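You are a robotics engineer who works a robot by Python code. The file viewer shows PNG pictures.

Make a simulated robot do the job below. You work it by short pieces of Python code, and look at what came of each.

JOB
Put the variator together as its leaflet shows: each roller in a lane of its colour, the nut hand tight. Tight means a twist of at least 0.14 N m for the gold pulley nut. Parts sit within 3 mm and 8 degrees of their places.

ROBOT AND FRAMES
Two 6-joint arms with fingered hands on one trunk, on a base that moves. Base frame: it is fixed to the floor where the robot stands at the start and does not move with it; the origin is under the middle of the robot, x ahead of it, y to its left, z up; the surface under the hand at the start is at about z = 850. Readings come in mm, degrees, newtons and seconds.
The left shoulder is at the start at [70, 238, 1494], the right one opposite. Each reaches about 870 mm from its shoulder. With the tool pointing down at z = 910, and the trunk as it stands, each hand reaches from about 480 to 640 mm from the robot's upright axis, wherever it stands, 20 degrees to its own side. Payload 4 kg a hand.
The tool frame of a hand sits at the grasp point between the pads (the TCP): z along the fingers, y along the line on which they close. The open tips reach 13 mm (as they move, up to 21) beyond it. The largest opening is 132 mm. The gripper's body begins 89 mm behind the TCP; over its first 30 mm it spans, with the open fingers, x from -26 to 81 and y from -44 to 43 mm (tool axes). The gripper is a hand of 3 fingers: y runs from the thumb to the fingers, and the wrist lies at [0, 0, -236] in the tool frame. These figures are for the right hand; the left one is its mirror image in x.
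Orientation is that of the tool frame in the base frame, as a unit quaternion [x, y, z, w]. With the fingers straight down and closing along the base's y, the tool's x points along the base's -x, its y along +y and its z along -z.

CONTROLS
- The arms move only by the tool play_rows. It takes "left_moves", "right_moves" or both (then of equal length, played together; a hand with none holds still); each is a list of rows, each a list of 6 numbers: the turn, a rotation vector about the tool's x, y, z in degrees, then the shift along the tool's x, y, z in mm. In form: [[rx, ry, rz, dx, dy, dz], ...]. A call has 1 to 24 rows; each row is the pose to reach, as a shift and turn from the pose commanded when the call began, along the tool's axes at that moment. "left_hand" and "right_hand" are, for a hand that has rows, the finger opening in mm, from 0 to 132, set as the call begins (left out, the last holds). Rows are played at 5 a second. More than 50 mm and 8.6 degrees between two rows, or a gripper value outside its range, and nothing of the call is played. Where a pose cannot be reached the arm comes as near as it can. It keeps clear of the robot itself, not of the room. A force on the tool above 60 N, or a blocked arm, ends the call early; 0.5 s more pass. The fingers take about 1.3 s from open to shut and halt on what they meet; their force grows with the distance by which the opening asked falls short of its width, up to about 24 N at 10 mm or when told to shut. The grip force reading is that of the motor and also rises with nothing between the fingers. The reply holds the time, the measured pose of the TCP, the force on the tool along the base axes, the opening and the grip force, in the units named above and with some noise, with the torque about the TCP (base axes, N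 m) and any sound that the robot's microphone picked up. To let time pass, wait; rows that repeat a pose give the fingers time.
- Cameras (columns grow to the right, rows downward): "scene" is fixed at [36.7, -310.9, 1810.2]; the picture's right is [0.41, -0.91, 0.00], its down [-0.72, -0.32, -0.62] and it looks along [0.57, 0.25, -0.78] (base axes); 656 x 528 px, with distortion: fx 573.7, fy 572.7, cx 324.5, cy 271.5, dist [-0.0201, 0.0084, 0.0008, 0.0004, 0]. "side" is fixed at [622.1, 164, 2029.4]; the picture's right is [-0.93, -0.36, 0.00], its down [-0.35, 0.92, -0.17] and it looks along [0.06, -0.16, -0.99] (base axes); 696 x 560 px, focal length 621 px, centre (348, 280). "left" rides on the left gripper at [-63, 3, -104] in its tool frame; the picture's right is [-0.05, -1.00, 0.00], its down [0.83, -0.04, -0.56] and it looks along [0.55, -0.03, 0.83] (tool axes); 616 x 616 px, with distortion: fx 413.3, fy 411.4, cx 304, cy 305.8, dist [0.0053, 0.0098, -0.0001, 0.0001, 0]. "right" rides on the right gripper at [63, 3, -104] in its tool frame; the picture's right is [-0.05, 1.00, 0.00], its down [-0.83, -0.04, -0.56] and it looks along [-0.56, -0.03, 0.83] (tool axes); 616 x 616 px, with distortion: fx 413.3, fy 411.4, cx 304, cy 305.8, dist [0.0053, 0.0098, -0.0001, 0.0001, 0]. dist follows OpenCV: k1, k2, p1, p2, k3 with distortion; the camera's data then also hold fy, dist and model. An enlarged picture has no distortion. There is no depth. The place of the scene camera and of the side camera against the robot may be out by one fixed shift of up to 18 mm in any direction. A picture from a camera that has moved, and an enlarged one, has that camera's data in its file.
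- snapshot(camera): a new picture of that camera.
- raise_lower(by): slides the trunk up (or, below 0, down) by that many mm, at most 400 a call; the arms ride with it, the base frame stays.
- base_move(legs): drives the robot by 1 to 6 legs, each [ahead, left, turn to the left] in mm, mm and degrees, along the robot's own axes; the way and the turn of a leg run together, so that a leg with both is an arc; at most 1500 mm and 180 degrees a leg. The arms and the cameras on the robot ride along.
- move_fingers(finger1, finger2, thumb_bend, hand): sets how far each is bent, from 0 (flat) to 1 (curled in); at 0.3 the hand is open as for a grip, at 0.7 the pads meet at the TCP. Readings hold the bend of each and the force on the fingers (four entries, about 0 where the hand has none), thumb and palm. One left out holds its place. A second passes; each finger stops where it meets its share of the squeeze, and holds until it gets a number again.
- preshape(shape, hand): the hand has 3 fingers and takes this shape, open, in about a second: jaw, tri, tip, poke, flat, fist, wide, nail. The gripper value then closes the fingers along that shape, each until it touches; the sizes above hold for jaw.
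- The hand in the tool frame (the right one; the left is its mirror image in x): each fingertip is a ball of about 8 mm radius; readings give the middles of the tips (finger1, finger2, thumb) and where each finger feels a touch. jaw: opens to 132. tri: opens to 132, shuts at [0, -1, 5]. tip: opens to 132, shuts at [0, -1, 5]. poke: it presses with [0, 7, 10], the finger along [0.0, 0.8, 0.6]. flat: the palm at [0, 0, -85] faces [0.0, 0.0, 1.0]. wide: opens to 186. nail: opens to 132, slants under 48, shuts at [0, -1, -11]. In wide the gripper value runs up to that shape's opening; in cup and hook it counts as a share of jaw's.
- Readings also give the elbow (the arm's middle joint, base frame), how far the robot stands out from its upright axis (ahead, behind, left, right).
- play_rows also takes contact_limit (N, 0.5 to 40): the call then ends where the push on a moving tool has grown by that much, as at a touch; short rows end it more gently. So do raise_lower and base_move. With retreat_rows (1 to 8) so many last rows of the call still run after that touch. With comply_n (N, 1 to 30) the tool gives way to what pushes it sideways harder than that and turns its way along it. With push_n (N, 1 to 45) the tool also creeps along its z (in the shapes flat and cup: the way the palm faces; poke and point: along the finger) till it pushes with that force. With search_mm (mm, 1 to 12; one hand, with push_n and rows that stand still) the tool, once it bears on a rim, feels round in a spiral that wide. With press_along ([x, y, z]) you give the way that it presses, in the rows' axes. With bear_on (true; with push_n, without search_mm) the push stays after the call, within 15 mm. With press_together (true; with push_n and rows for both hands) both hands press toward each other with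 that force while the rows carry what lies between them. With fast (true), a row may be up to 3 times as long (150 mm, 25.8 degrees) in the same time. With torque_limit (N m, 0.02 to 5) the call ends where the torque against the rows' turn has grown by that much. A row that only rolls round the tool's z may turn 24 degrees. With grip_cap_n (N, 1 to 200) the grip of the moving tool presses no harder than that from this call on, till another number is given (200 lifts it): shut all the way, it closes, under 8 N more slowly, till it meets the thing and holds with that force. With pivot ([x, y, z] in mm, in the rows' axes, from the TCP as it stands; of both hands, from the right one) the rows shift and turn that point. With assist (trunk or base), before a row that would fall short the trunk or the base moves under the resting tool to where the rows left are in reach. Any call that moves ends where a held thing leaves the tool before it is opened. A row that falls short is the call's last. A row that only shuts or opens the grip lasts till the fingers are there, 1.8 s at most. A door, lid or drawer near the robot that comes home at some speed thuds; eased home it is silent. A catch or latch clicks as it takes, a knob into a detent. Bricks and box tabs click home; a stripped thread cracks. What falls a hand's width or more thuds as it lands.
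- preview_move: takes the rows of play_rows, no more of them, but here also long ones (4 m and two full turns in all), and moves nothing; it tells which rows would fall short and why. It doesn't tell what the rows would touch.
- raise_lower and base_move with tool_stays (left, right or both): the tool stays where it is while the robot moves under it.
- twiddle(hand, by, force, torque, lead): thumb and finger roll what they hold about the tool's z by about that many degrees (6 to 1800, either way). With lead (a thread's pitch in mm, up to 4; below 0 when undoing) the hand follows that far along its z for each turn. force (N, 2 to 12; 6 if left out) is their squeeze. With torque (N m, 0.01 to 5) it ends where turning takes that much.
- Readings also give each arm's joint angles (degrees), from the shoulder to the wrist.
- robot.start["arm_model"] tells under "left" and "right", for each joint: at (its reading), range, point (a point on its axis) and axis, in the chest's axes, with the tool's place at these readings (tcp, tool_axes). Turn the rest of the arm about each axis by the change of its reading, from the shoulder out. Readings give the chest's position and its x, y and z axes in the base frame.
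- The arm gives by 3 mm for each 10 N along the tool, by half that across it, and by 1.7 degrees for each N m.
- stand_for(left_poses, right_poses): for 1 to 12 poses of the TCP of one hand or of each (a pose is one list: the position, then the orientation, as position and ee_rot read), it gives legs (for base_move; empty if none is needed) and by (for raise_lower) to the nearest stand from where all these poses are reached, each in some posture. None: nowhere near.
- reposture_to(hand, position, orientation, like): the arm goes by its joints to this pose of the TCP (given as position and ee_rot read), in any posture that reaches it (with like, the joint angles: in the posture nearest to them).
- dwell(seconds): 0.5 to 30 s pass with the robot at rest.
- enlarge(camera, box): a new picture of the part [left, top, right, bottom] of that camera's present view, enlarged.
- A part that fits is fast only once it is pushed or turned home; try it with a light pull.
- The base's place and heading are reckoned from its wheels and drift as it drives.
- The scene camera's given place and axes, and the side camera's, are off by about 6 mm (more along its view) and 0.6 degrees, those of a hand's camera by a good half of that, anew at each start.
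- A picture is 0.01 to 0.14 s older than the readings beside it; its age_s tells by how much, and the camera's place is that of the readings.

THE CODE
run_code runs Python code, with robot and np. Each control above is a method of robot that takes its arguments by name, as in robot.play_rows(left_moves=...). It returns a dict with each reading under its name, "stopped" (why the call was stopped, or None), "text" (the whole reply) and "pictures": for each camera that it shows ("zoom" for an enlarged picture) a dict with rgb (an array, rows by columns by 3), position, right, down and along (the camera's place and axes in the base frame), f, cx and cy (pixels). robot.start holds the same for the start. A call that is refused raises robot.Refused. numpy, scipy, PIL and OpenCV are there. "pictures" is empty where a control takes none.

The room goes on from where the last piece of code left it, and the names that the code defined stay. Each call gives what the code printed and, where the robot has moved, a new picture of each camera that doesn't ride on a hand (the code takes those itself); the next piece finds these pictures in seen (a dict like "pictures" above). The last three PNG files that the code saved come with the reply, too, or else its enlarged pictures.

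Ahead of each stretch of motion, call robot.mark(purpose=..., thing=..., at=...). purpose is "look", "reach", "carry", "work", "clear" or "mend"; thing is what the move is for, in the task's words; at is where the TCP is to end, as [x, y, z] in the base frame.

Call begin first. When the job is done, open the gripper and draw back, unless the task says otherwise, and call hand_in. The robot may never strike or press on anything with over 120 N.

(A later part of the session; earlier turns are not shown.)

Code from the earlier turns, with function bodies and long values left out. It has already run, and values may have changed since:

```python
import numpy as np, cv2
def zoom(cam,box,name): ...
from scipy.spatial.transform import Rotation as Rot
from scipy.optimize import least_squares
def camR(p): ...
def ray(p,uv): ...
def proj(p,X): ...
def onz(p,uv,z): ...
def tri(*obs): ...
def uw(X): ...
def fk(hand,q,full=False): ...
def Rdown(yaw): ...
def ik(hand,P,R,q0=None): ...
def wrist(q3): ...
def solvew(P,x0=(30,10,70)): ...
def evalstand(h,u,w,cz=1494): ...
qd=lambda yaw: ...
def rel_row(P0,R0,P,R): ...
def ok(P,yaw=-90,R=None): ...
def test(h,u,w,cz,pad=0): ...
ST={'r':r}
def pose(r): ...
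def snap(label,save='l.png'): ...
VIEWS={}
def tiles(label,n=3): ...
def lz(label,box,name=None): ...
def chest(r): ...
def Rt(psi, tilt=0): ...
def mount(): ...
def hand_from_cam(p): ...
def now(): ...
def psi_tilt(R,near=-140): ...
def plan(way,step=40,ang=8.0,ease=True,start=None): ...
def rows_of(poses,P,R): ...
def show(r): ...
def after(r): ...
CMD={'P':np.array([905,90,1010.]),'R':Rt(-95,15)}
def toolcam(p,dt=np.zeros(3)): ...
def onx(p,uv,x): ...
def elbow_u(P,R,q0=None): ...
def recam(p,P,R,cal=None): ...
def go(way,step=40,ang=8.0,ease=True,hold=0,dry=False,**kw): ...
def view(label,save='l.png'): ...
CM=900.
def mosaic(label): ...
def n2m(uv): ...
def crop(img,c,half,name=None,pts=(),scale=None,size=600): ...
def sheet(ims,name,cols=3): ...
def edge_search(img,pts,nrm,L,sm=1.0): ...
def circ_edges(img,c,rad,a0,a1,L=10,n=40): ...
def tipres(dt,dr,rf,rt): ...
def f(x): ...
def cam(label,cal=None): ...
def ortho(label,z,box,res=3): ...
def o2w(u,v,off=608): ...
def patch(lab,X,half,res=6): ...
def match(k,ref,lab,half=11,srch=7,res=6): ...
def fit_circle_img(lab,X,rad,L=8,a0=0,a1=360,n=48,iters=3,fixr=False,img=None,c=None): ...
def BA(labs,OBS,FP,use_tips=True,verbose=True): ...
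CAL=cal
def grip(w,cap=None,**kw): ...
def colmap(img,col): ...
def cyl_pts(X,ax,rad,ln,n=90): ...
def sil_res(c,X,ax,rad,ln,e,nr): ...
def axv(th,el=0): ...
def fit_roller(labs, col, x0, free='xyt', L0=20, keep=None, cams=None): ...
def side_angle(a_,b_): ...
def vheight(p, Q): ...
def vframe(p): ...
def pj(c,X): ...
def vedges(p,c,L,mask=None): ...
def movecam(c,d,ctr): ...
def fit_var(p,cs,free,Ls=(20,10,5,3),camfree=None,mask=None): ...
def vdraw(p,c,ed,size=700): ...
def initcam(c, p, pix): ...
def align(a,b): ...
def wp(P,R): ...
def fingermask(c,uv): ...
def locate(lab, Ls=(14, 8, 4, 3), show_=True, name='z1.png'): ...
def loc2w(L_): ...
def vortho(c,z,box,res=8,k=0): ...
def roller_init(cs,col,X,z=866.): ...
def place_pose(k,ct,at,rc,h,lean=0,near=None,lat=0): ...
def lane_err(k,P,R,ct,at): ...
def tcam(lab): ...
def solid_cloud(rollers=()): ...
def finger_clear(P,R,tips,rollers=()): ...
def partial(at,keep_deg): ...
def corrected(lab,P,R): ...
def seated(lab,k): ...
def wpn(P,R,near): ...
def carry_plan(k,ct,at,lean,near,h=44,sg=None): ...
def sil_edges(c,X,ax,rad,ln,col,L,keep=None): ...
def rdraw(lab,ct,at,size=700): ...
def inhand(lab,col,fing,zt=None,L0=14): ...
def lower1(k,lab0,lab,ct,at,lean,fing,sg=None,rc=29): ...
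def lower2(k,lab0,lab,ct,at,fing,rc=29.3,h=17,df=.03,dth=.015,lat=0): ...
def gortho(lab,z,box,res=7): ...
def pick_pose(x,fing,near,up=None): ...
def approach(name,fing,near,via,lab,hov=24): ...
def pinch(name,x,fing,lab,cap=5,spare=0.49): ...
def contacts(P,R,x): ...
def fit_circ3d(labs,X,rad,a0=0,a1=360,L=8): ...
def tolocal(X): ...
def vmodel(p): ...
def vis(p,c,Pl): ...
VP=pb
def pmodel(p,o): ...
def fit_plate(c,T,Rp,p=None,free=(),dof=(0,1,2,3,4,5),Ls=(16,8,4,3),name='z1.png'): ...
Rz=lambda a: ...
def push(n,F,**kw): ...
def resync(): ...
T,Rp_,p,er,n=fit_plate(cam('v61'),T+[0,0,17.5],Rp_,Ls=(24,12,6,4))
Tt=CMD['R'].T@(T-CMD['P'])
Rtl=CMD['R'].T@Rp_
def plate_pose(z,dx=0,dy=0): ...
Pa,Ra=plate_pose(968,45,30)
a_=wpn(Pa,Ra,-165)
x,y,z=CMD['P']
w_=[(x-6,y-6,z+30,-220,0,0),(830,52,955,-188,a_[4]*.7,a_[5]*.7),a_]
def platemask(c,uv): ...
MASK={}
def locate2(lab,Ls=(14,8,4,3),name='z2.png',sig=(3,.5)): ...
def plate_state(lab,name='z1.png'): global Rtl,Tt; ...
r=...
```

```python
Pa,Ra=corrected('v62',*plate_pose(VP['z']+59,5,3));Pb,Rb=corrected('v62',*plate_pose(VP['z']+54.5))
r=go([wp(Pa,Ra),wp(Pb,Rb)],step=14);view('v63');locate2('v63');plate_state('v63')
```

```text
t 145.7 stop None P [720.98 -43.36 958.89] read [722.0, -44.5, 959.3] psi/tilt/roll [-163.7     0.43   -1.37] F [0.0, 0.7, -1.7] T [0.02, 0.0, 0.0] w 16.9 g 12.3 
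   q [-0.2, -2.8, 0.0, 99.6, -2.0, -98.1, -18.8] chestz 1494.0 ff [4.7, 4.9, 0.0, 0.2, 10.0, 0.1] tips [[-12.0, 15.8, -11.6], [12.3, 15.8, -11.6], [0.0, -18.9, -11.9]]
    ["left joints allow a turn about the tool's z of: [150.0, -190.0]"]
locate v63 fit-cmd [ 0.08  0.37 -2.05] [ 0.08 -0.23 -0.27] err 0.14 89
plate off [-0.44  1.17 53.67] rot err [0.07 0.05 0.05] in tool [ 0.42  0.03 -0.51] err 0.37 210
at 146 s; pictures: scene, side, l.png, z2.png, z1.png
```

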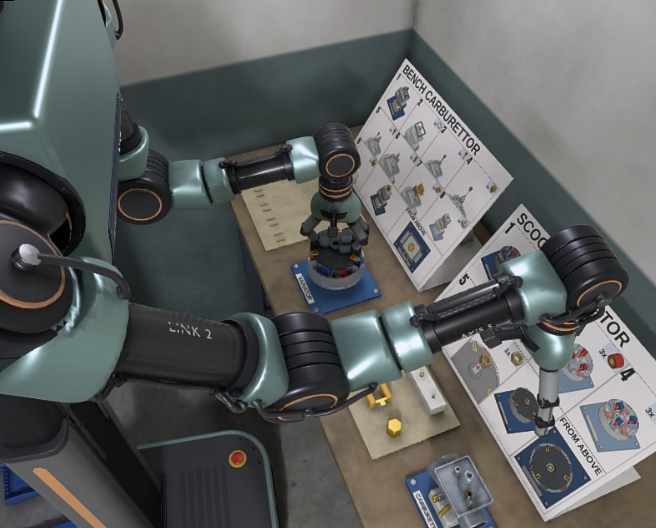

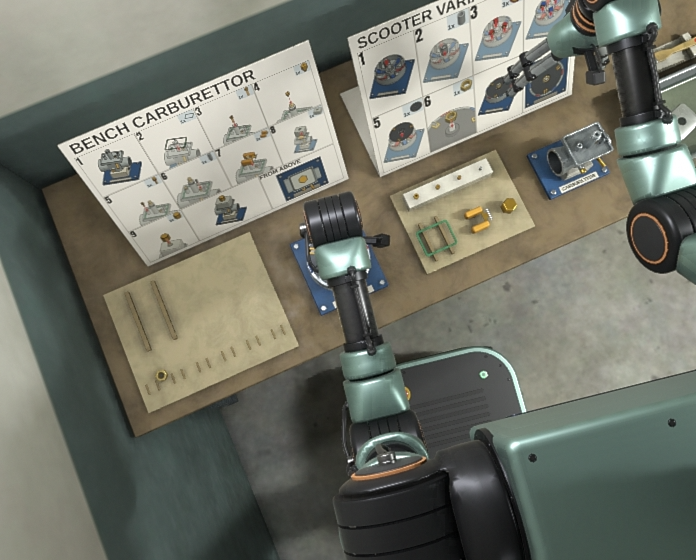

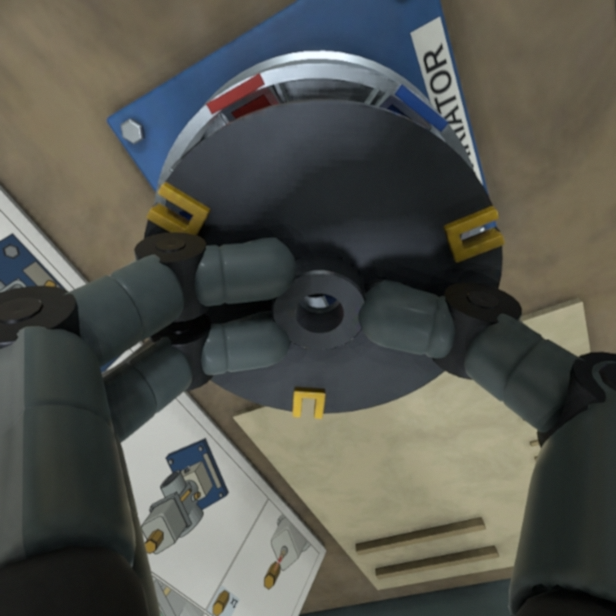

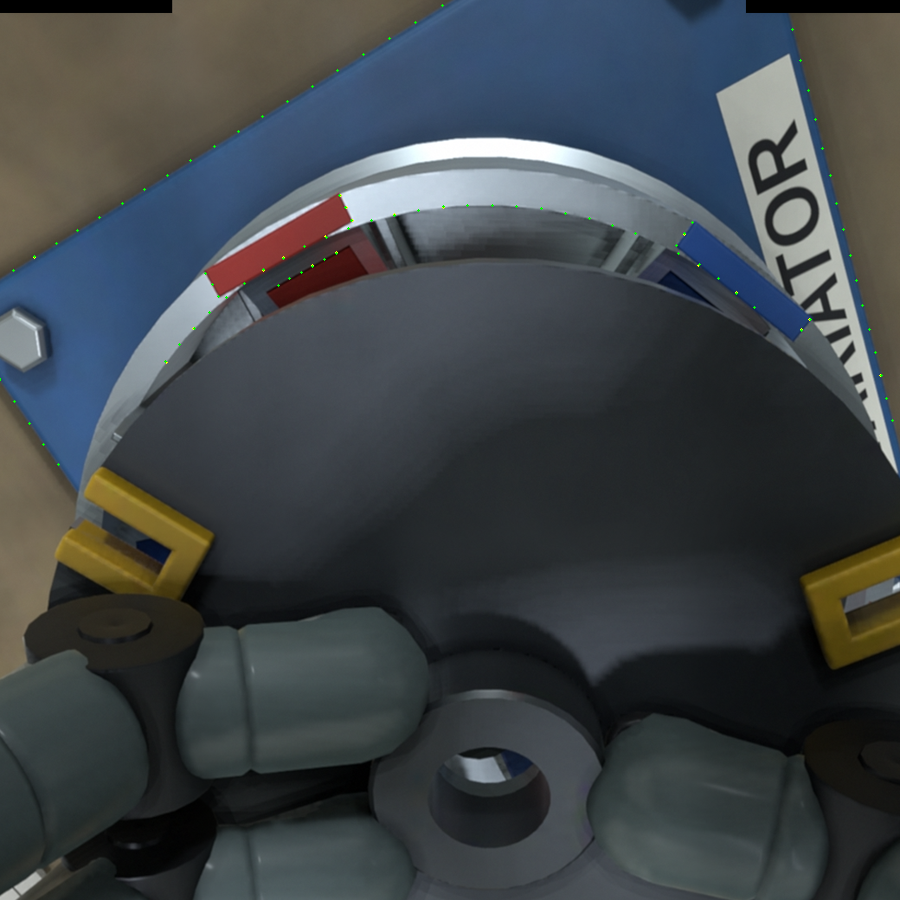

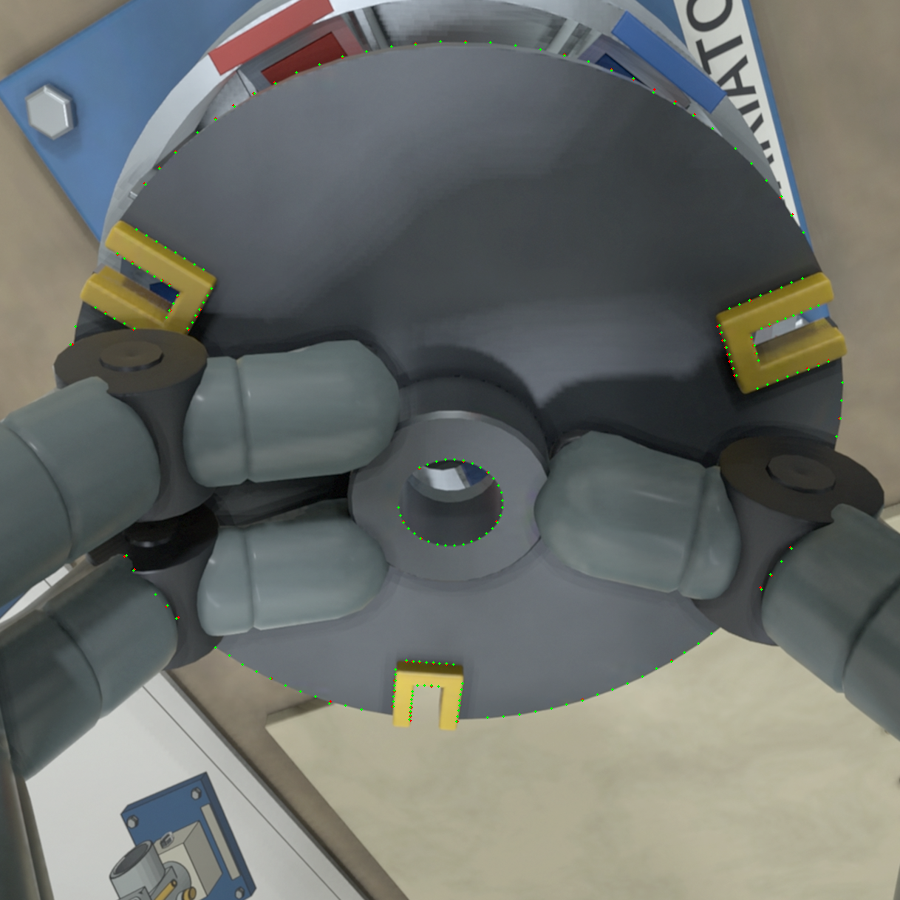

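```python
P1=CMD['P']+[0.44,-1.15,-0.6];zs0=CMD['P'][2]-53.67
r=go([wp(P1,CMD['R']),wp(np.r_[P1[:2],zs0+20.5],CMD['R'])],step=3.2,ease=False,contact_limit=4)
view('v64');locate2('v64',Ls=(24,12,6,3));plate_state('v64')
```

```text
t 148.7 stop stopped in row 11 (left hand): the force on the tool changed by as much as was asked; the commanded pose now lies on the row's line, as far along as the tool got P [724.26 -45.51 928.33] read [723.3, -46.0, 927.7] psi/tilt/roll [-163.72    0.48   -1.48] F [-0.5, -0.4, -2.8] T [0.04, 0.0, 0.01] w 16.8 g 11.6 
   q [0.1, -2.5, 0.0, 93.9, -1.7, -92.6, -18.5] chestz 1494.0 ff [5.0, 5.3, 0.0, 0.0, 10.7, 0.0] tips [[-12.0, 15.8, -11.6], [12.3, 15.8, -11.6], [0.0, -18.9, -11.9]]
    ["left joints allow a turn about the tool's z of: [150.0, -190.0]", "stopped in row 11 (left hand): the force on the tool changed by as much as was asked; the commanded pose now lies on the row's line, as far along as the tool got"]
locate v64 fit-cmd [-0.21  1.76  0.4 ] [ 0.   -0.13 -0.35] err 0.16 95
plate off [ 0.83 -0.09 22.98] rot err [ 0.   -0.04  0.01] in tool [ 0.41 -0.04 -0.55] err 0.39 199
at 149 s; pictures: scene, side, l.png, z2.png, z1.png
```

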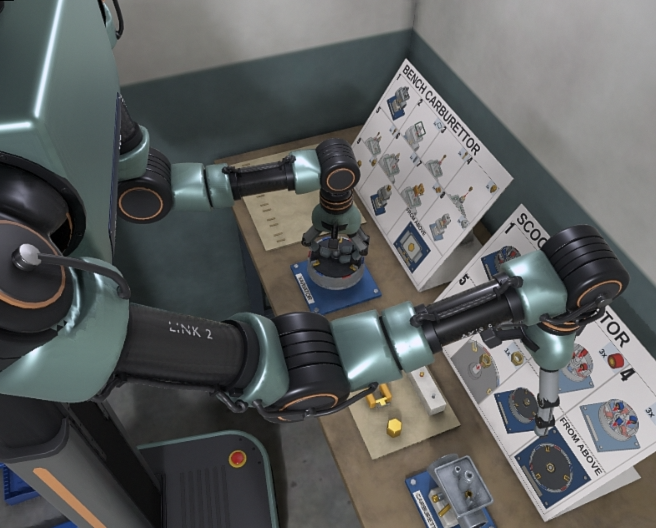

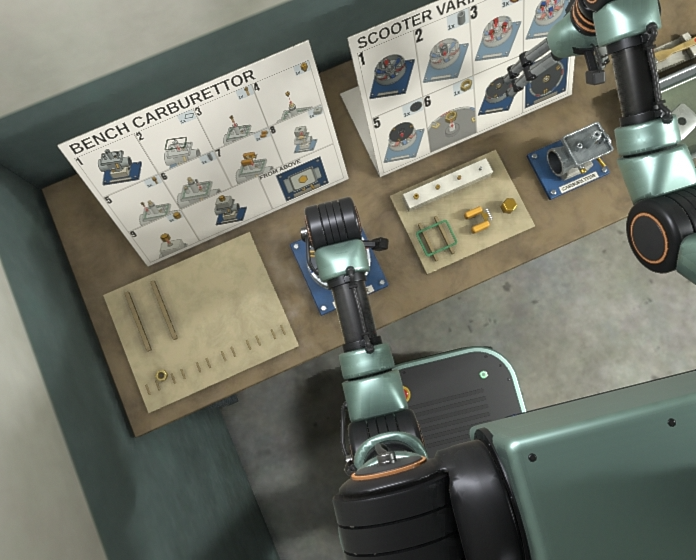

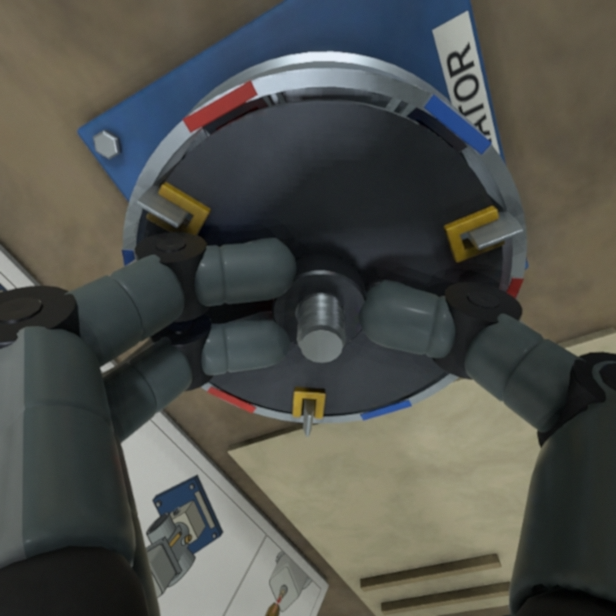

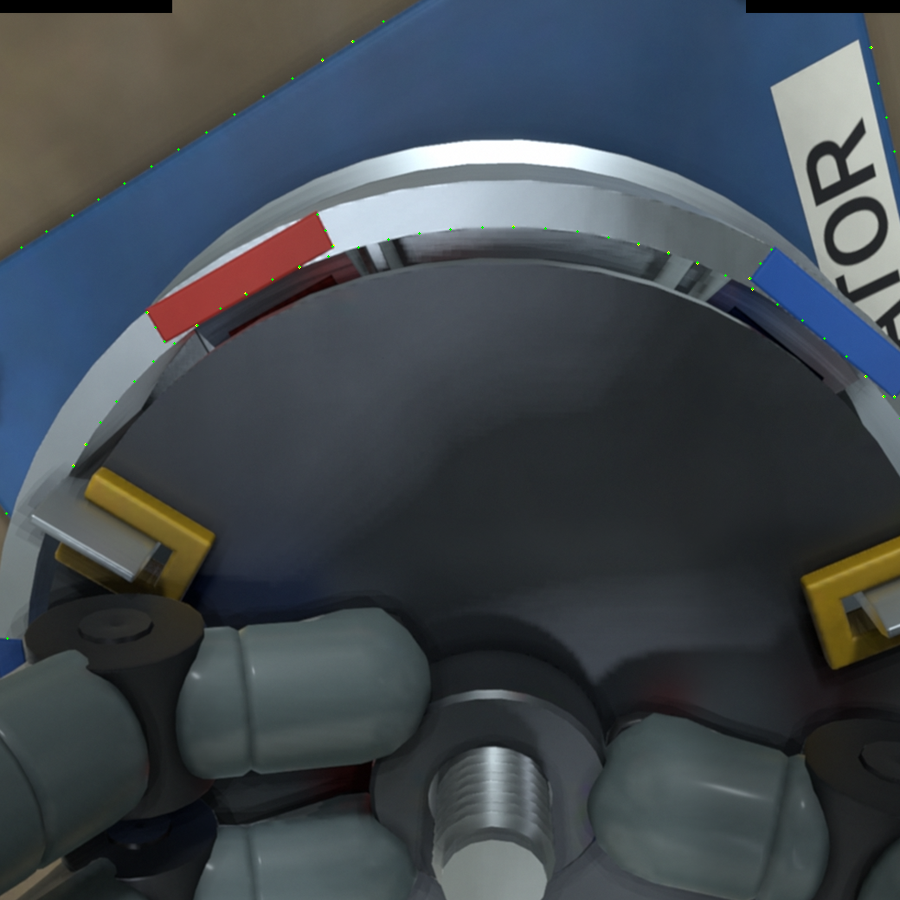

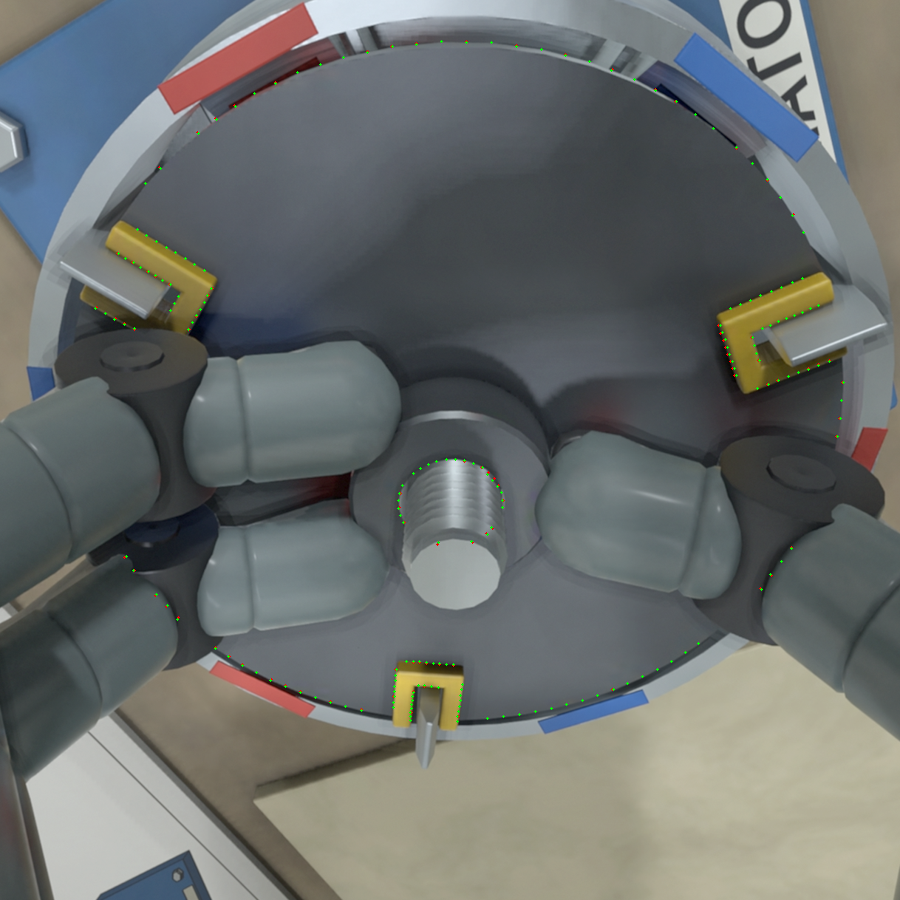

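```python
box=[920,240,980,300]
sheet([gortho(l,866,box,8) for l in['v2','v4','v48']],'z1.png',3)
sheet([gortho(l,859,[900,225,990,315],6) for l in['v1','v2','v48']],'z2.png',3)
c=cam('v4');crop((np.clip((c['rgb']/255.)**.7,0,1)*255).astype(np.uint8),n2m((466,265)),130,'z3.png',size=700);
```

```text
at 149 s; pictures: z1.png, z2.png, z3.png
```

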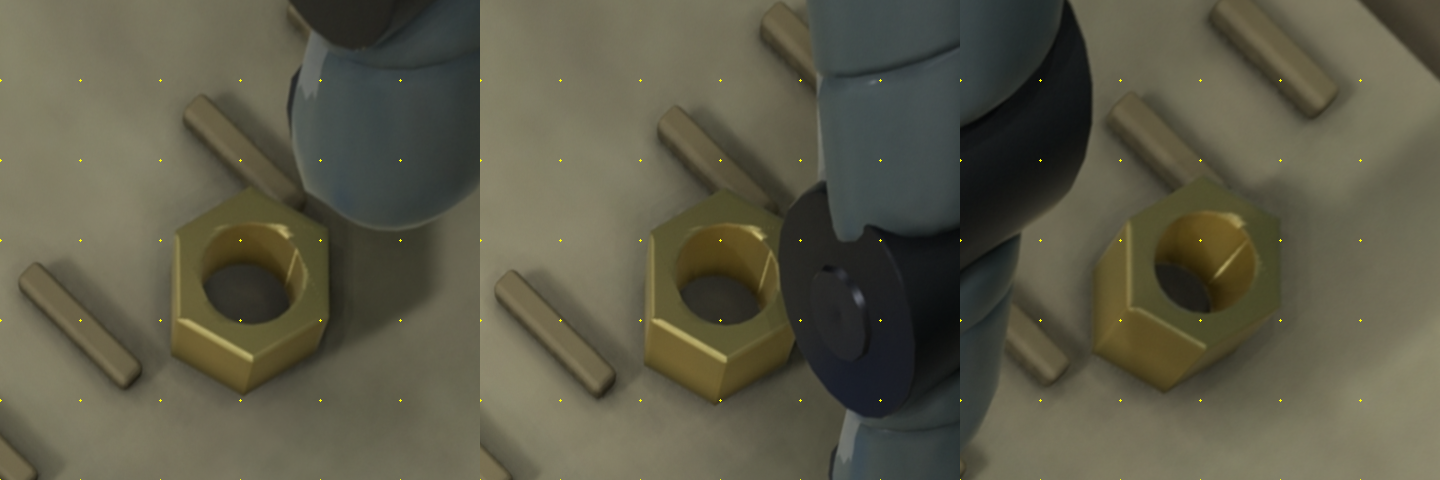

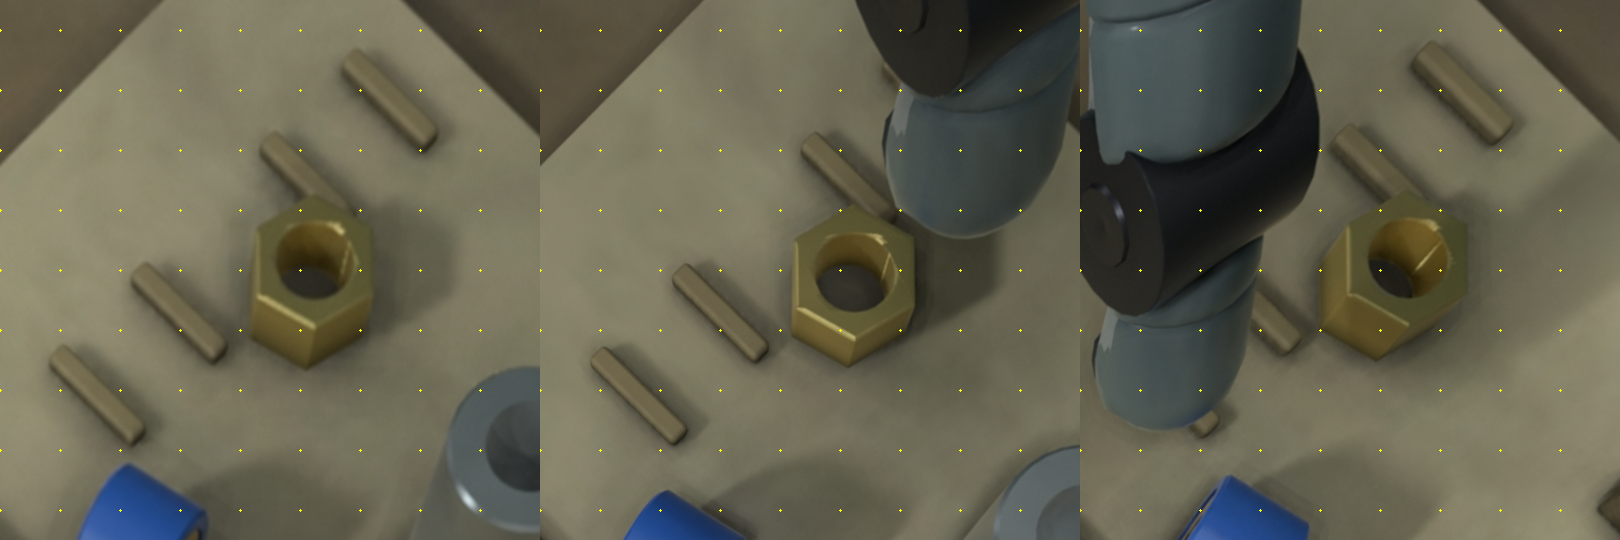

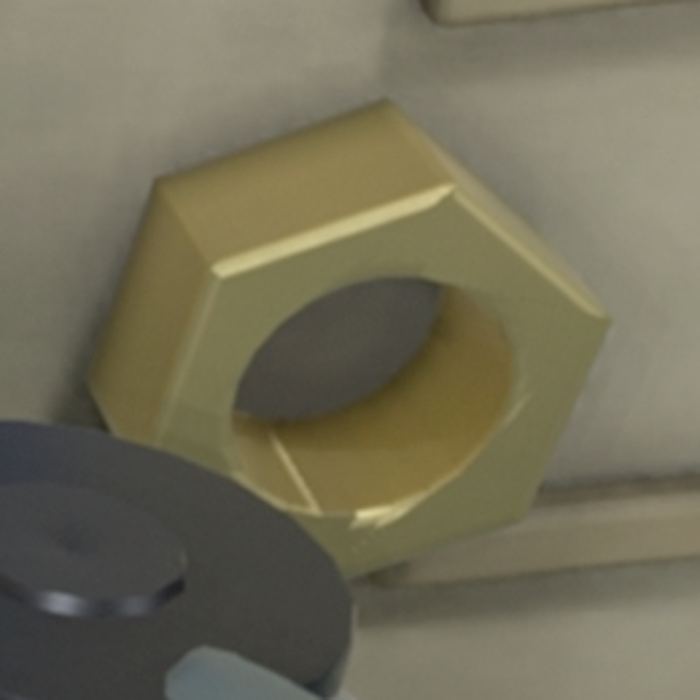

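```python
Pf,Rf=VIEWS['v64']['fit'];CMD['P']=Pf+[0,0.3,0.3];CMD['R']=Rot.from_rotvec(np.radians([0,0.13,0.3])).as_matrix()@Rf
robot.mark(purpose='clear',thing='ramp plate',at=[float(v) for v in CMD['P']+[0,0,40]])
r=grip(31,200)
if r['left_width']<27: r=after(robot.dwell(seconds=0.5))
NUT=np.array([951.5,265.7,856]);psn=-142
Pn=NUT-Rt(psn)@[0,0.5,0]
for z_ in (885,900,853): print(elbow_u([Pn[0],Pn[1],z_],Rt(psn))[1:])
print(elbow_u([935,240,895],Rt(psn))[1:],elbow_u([850,120,940],Rt(psn))[1:])
x,y,z=CMD['P'];cur=wp(CMD['P'],CMD['R'])
w_=[(x,y,z+22,*cur[3:]),(x+6,y+7,z+42,-162,0,-1),(830,95,948,-152,0,0),(935,243,895,psn-1,0,0),(Pn[0],Pn[1],880,psn,0,0)]
if r['left_width']>27 and go(w_+[(Pn[0],Pn[1],852,psn,0,0)],dry=True):
    r=go(w_[:2],step=18,ease=False)
    view('v65',None);locate2('v65')
    robot.mark(purpose='reach',thing='gold pulley nut',at=[float(Pn[0]),float(Pn[1]),853.])
    r=go(w_[2:],step=34);view('v66')
```

```text
t 150.0 stop None P [722.09 -44.   926.75] read [723.7, -45.1, 928.8] psi/tilt/roll [-163.72    0.37   -1.57] F [0.0, -0.3, 1.3] T [0.02, 0.02, 0.01] w 31.1 g 0.0 
   q [0.0, -2.6, 0.0, 94.0, -1.8, -92.5, -18.5] chestz 1494.1 ff [0.2, 0.1, 0.0, 0.0, 0.9, 0.0] tips [[-12.3, 23.6, -10.2], [12.0, 23.5, -11.3], [0.3, -26.3, -11.8]]
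    ["left joints allow a turn about the tool's z of: [150.0, -190.0]"]
(np.float64(0.0), array([ 800.16,  218.12, 1281.92]), array([ 860.77,  484.43, 1121.27]))
(np.float64(0.0), array([ 810.68,  214.27, 1294.08]), array([ 860.77,  484.43, 1136.27]))
(np.float64(0.0), array([ 777.85,  231.11, 1260.6 ]), array([ 860.77,  484.44, 1089.27]))
(np.float64(0.0), array([ 798.57,  213.37, 1279.72]), array([ 830.87,  491.44, 1131.27])) (np.float64(0.0), array([ 745.27,  209.98, 1232.11]), array([ 685.91,  516.18, 1176.28]))
13 every row is in reach
t 151.6 stop None P [728.63 -37.98 969.72] read [729.1, -38.7, 971.2] psi/tilt/roll [-161.91    0.04   -0.79] F [0.2, 0.0, -0.8] T [-0.01, 0.02, -0.01] w 31.1 g 0.0 
   q [0.3, -1.7, 0.0, 101.2, -1.5, -100.5, -16.9] chestz 1494.1 ff [0.1, 0.0, 0.0, 0.0, 0.0, 0.0] tips [[-12.3, 23.6, -10.2], [12.0, 23.5, -11.3], [0.3, -24.6, -12.0]]
    ["left joints allow a turn about the tool's z of: [150.0, -190.0]"]
locate v65 fit-cmd [-0.4  -0.88 -0.33] [ 0.09 -0.1  -0.25] err 0.17 97
t 154.8 stop None P [950.83 265.39 877.43] read [951.6, 263.6, 877.1] psi/tilt/roll [-142.12    0.15   -0.14] F [-0.2, -1.0, -0.1] T [-0.01, -0.05, 0.01] w 31.1 g 0.1 
   q [-13.7, 47.8, 0.0, 68.0, 54.5, -62.2, -15.2] chestz 1493.2 ff [0.1, 0.0, 0.0, 0.0, 0.1, 0.0] tips [[-12.3, 23.6, -10.2], [12.0, 23.5, -11.3], [0.3, -24.6, -12.0]]
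    ["left joints allow a turn about the tool's z of: [150.0, -180.0]"]
at 155 s; pictures: scene, side, z2.png, l.png
```

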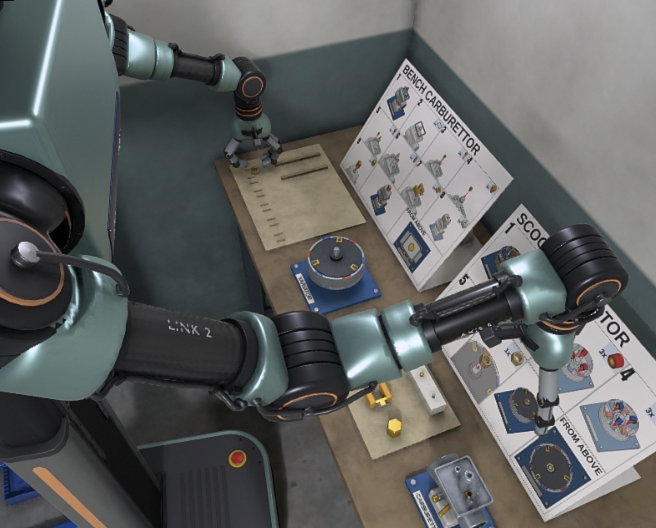

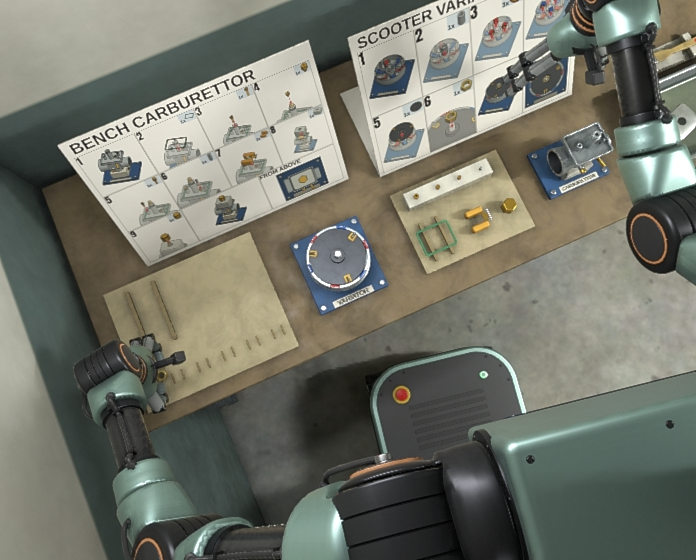

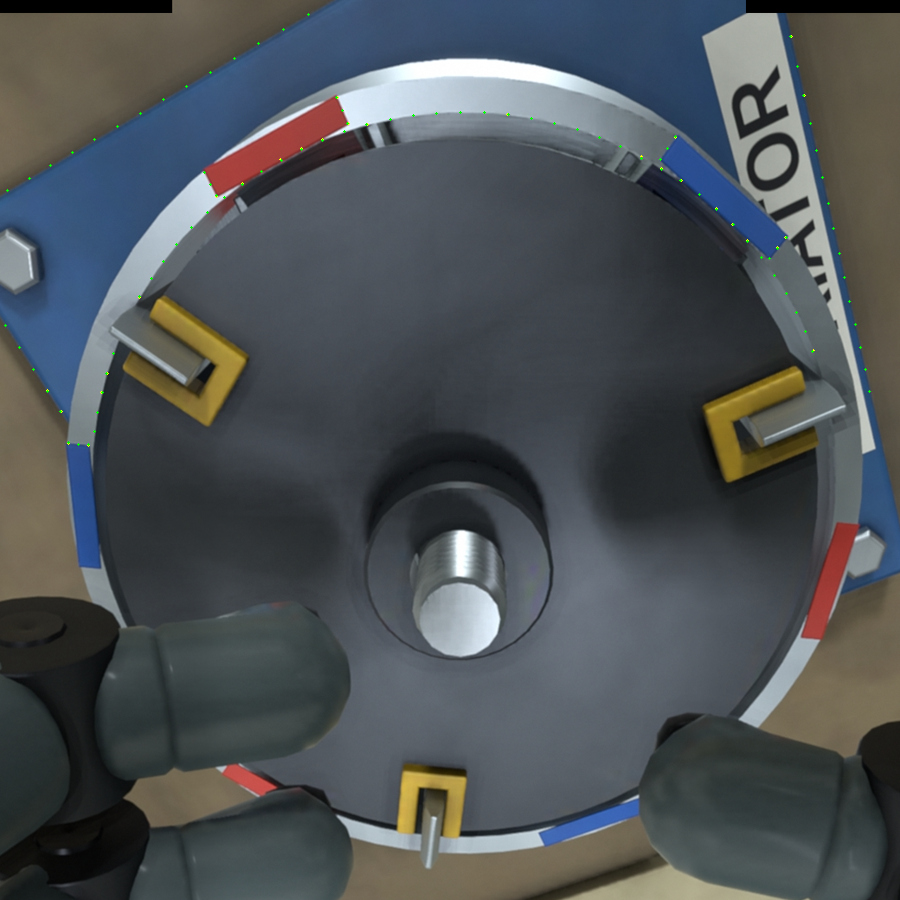

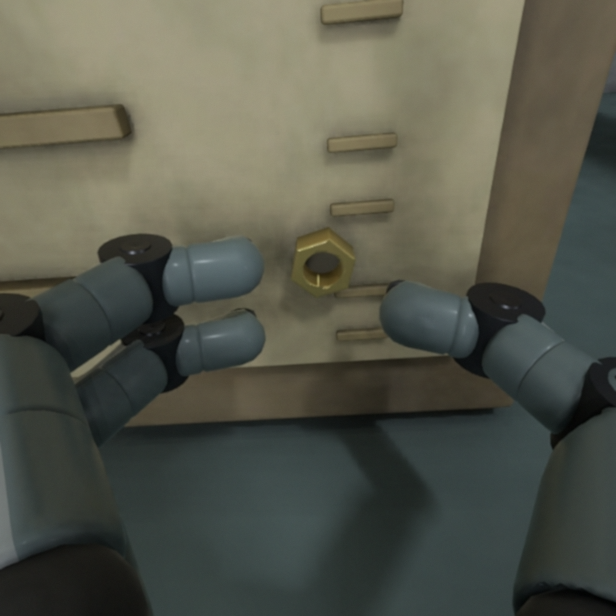

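```python
NP=dict(af=19.,h=10.,rb=6.25)
def nmodel(p,o):
    Ps,Ts=[],[];t=np.linspace(-.75,.75,9)[:,None];a=p['af']/2;hl=a/np.sqrt(3)
    fac=[(o-a*axv(60*k))@axv(60*k)>0 for k in range(6)]
    for k in range(6):
        n_,t_=axv(60*k),axv(60*k+90)
        Ps.append(a*n_+t*hl*t_+[0,0,.25 if fac[k] else p['h']-.25]);Ts.append(np.tile(t_,(9,1)))
        if fac[k]!=fac[(k+1)%6]:
            Ps.append((2*hl-.12)*axv(60*k+30)+(t*.5+.5)*[0,0,p['h']]);Ts.append(np.tile([0,0,1.],(9,1)))
    an=np.radians(np.arange(0,360,10.));Ps.append(np.c_[p['rb']*np.cos(an),p['rb']*np.sin(an),p['h']+0*an]);Ts.append(np.c_[-np.sin(an),np.cos(an),0*an])
    return np.vstack(Ps),np.vstack(Ts)
def fit_nut(c,T,Rn,p=None,free=(),dof=(0,1,5),Ls=(14,8,4,3),name='z1.png',keep=None):
    p=dict(NP if p is None else p);dof=list(dof)
    for L in Ls:
        o=(c['position']-T)@Rn;Pl,Tl=nmodel(p,o);W=Pl@Rn.T+T;uv=pj(c,W);tg=pj(c,W+.01*Tl@Rn.T)-uv;nr=np.c_[tg[:,1],-tg[:,0]];nr/=np.linalg.norm(nr,axis=1)[:,None]
        e,g=edge_search(c['rgb'],uv,nr,L);okk=g>1.5
        if keep is not None: okk&=keep(uv)
        def un(x):
            d=np.zeros(6);d[dof]=x[:len(dof)];q=dict(p);q.update(zip(free,x[len(dof):]));return T+d[:3],Rot.from_rotvec(d[3:]/10).as_matrix()@Rn,q
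        def f(x):
            T2,R2,q=un(x);m=nmodel(q,o)[0];return ((pj(c,m@R2.T+T2)-e)*nr).sum(1)[okk]
        s=least_squares(f,np.r_[np.zeros(len(dof)),[p[k] for k in free]],loss='cauchy',f_scale=max(.7,L/6));T,Rn,p=un(s.x)
    if name: crop((np.clip((c['rgb']/255.)**.7,0,1)*255).astype(np.uint8),pj(c,(T+Rn@[0,0,5])[None])[0],int(18*c['f']/((T-c['position'])@c['along'])),name,pts=[(pj(c,(nmodel(p,o)[0]@Rn.T+T)),'red'),(e[okk],'lime')],size=800)
    return T,Rn,p,float(np.median(abs(s.fun))),int(okk.sum())
c=cam('v66');X=onz(c,n2m((322.5,267.5)),866+2.5);print(X)
Tn,Rn,p,er,n=fit_nut(c,np.r_[X[:2],858.5],Rz(0),dof=(0,1,2,5));print(Tn,Rot.from_matrix(Rn).as_euler('zyx',degrees=True),er,n)
Tn,Rn,p,er,n=fit_nut(c,Tn,Rn,dof=(0,1,2,5),free=('h','rb'),Ls=(5,3));print(Tn,Rot.from_matrix(Rn).as_euler('zyx',degrees=True),p,er,n,'in tool',CMD['R'].T@(Tn-CMD['P']))
zt_=zoom('scene',[322,232,352,262],'z2.png')
```

```text
[950.16 266.95 868.5 ]
[950.83 267.72 858.3 ] [-0.43  0.   -0.  ] 0.5769348616226476 108
[950.65 267.51 859.06] [-0.3  0.  -0. ] {'af': 19.0, 'h': np.float64(9.593190091435233), 'rb': np.float64(6.34427663927455)} 0.4884519998439545 108 in tool [ 0.45 -1.45 20.94]
z2.png (527, 656, 3) {'position': array([  36.6, -310.9, 1810.2]), 'right': array([ 0.41, -0.91,  0.  ]), 'down': array([-0.72, -0.32, -0.62]), 'along': array([ 0.57,  0.25, -0.78]), 'f': 8807.0, 'cx': 136.2, 'cy': 640.5, 'age_s': 0.105}
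at 155 s; pictures: z1.png, z2.png
```

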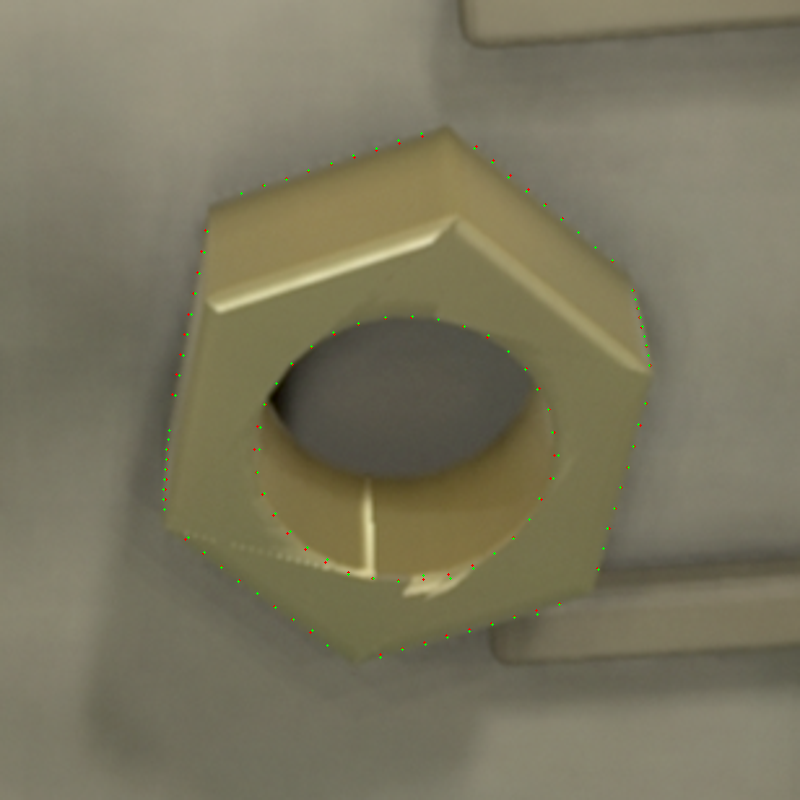

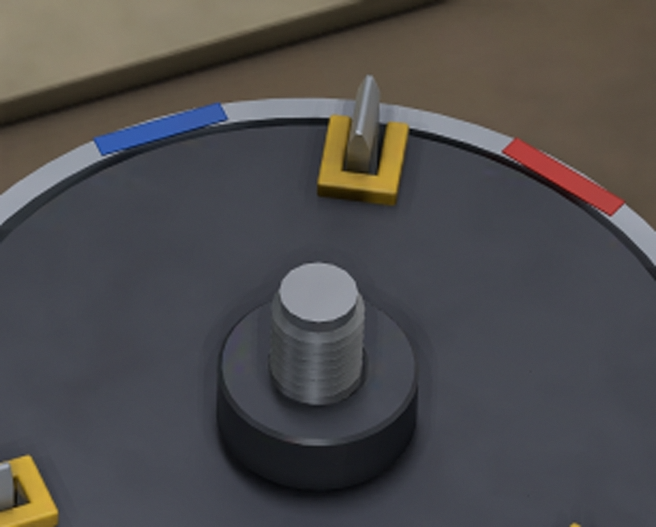

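```python
import inspect
print(CMD, ST.get('psi'), Tn, NP)
view('v67')
```

```text
{'P': array([951.19, 266.09, 880.  ]), 'R': array([[ 0.79,  0.62,  0.  ],
       [ 0.62, -0.79,  0.  ],
       [ 0.  ,  0.  , -1.  ]])} -141.99999999999997 [950.65 267.51 859.06] {'af': 19.0, 'h': 10.0, 'rb': 6.25}
at 155 s; pictures: l.png
```

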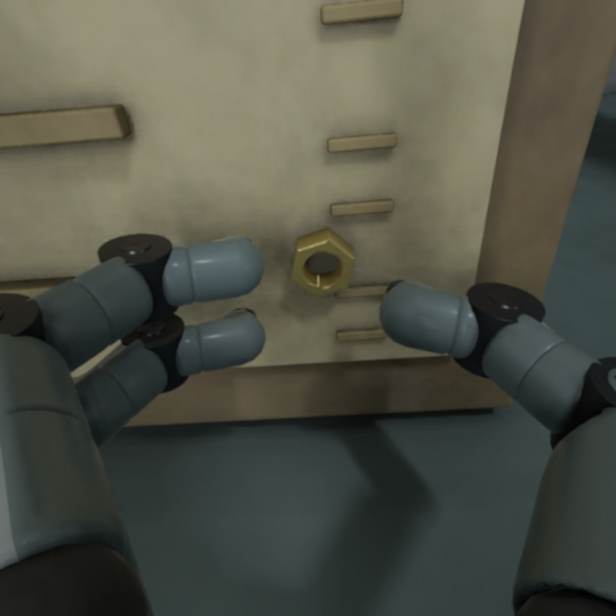

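```python
r=ST['r'];print(r['text'])
c=cam('v67');print({k:(v if k!='rgb' else v.shape) for k,v in c.items()})
Rn0=Rn.copy() if 'Rn' in globals() else np.eye(3)
T2,R2,p2,er,n=fit_nut(c,Tn,Rn0,free=(),dof=(0,1,5))
print(T2,np.degrees(np.arctan2(R2[1,0],R2[0,0])),er,n,(T2-CMD['P'])@CMD['R'])
```

```text
time_s: 154.8
left_position: [951.6, 263.6, 877.1]
left_ee_rot: [0.946, 0.324, -0.001, 0.0]
left_ft_force: [-0.2, -1.0, -0.1]
left_torque: [-0.01, -0.05, 0.01]
left_width: 31.1
left_gripper_force: 0.1
left_shape: nail
left_bend: [0.65, 0.66, 0.49]
left_finger forces: [0.1, 0.0, 0.0, 0.0, 0.1, 0.0]
left_fingertips: [[-12.3, 23.6, -10.2], [12.0, 23.5, -11.3], [0.3, -24.6, -12.0]]
left_joint angles: [-13.7, 47.8, 0.0, 68.0, 54.5, -62.2, -15.2]
left_elbow: [717.7, 409.7, 1276.6]
right_position: [493.1, -410.2, 1101.6]
right_ee_rot: [0.464, 0.886, 0.0, -0.001]
right_ft_force: [-0.3, 0.6, 0.6]
right_torque: [-0.01, -0.02, -0.01]
right_width: 131.9
right_gripper_force: 0.1
right_shape: jaw
right_bend: [0.3, 0.3, 0.3]
right_finger forces: [0.1, 0.1, 0.0, 0.0, 0.0, 0.0]
right_fingertips: [[11.9, 73.6, 4.5], [-11.8, 74.3, 5.5], [-0.6, -75.1, 4.3]]
right_joint angles: [37.3, -7.8, 0.0, 72.6, -6.7, -110.0, -87.6]
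right_elbow: [302.1, -166.9, 1261.8]
left joints allow a turn about the tool's z of: [150.0, -180.0]
trunk travel left (down, up): [-940.0, 0.0]
robot x, y, heading: [300.3, 176.8, -55.3]
stands out: [634.0, 253.0, 631.0, 298.0]
chest position: [304.8, 177.0, 1493.2]
chest axes: [[0.5689, -0.8224, -0.0023], [0.8224, 0.5689, -0.0012], [0.0023, -0.0012, 1.0]]
{'rgb': (1800, 1800, 3), 'f': 1200.0, 'cx': 900.0, 'cy': 900.0, 'position': array([906.09, 221.41, 984.66]), 'right': array([-0.65,  0.76, -0.  ]), 'down': array([0.63, 0.54, 0.56]), 'along': array([ 0.42,  0.36, -0.83])}
[950.55 267.4  859.06] -0.22025826374108587 0.7150984755017376 108 [ 0.3  -1.43 20.94]
at 155 s; pictures: z1.png
```

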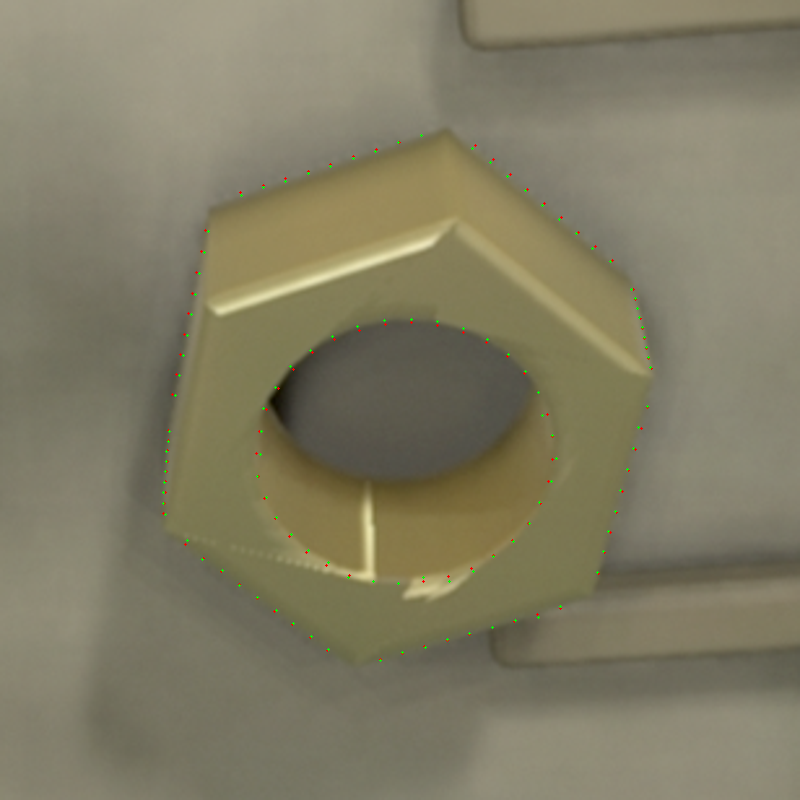

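```python
Tn=(Tn+T2)/2;Rg=CMD['R'].copy()
Pg=Tn-Rg@np.array([0,.3,0]);Pg[2]=858
print(Pg,elbow_u(Pg,Rg))
an=np.radians(np.arange(0,360,8.));pts=[]
for tp in ST['r']['left_fingertips']:
    C=Pg+Rg@np.array([tp[0],tp[1],0]);C[2]=859.06+3
    pts.append((pj(c,C+np.c_[8*np.cos(an),8*np.sin(an),0*an]),'red'))
    C[2]=859.06
    pts.append((pj(c,np.array([C+Rg@[s,-np.sign(tp[1])*q,0] for s in np.linspace(-5,5,6) for q in (0,4,8,12)])),'lime'))
crop(c['rgb'],pj(c,Tn[None])[0],400,'z1.png',pts=pts,size=900)
```

```text
[950.42 267.7  858.  ] (array([-10.49,  44.58,   0.  ,  62.41,  52.1 , -60.96, -18.48]), np.float64(0.0), array([ 785.13,  225.91, 1263.51]), array([ 861.34,  482.74, 1094.31]))
at 155 s; pictures: z1.png
```

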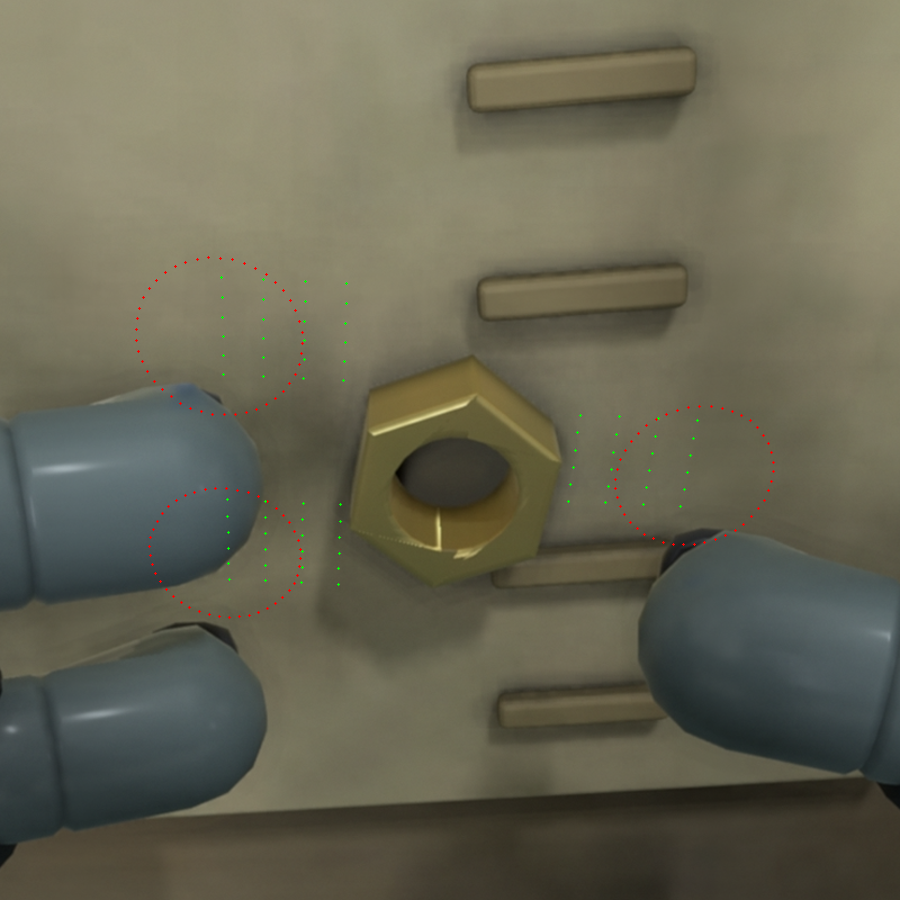

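```python
robot.mark(purpose='reach',thing='gold pulley nut',at=[950.4,267.7,855.0])
Pg[2]=857.2
r=go([(*Pg,-142,0,0)],step=8,contact_limit=4)
if not r['stopped']:
    r=push(5,3);resync()
view('v68')
```

```text
t 156.3 stop None P [951.03 265.62 855.3 ] read [950.9, 264.9, 855.8] psi/tilt/roll [-142.14    0.18   -0.08] F [-0.3, 0.0, 1.0] T [0.03, 0.01, 0.03] w 31.1 g 0.1 
   q [-10.6, 44.5, 0.0, 62.4, 52.2, -60.6, -18.7] chestz 1493.2 ff [0.0, 0.0, 0.0, 0.0, 0.0, 0.0] tips [[-12.3, 23.6, -10.2], [12.0, 23.5, -11.3], [0.3, -24.6, -12.0]]
    ["left joints allow a turn about the tool's z of: [150.0, -190.0]"]
t 157.6 stop None P [950.31 265.81 852.5 ] read [951.7, 264.9, 852.9] psi/tilt/roll [-142.14    0.18   -0.15] F [0.5, -0.1, 3.5] T [-0.02, 0.0, -0.03] w 31.0 g 0.0 
   q [-9.9, 43.9, 0.0, 61.3, 51.9, -60.4, -19.4] chestz 1495.3 ff [1.3, 0.5, 0.1, 0.0, 0.7, 0.1] tips [[-12.1, 23.0, -10.4], [12.0, 23.5, -11.3], [-0.7, -23.6, -11.4]]
    ["left joints allow a turn about the tool's z of: [150.0, -190.0]"]
resync 4.50228204010068
at 158 s; pictures: scene, side, l.png
```

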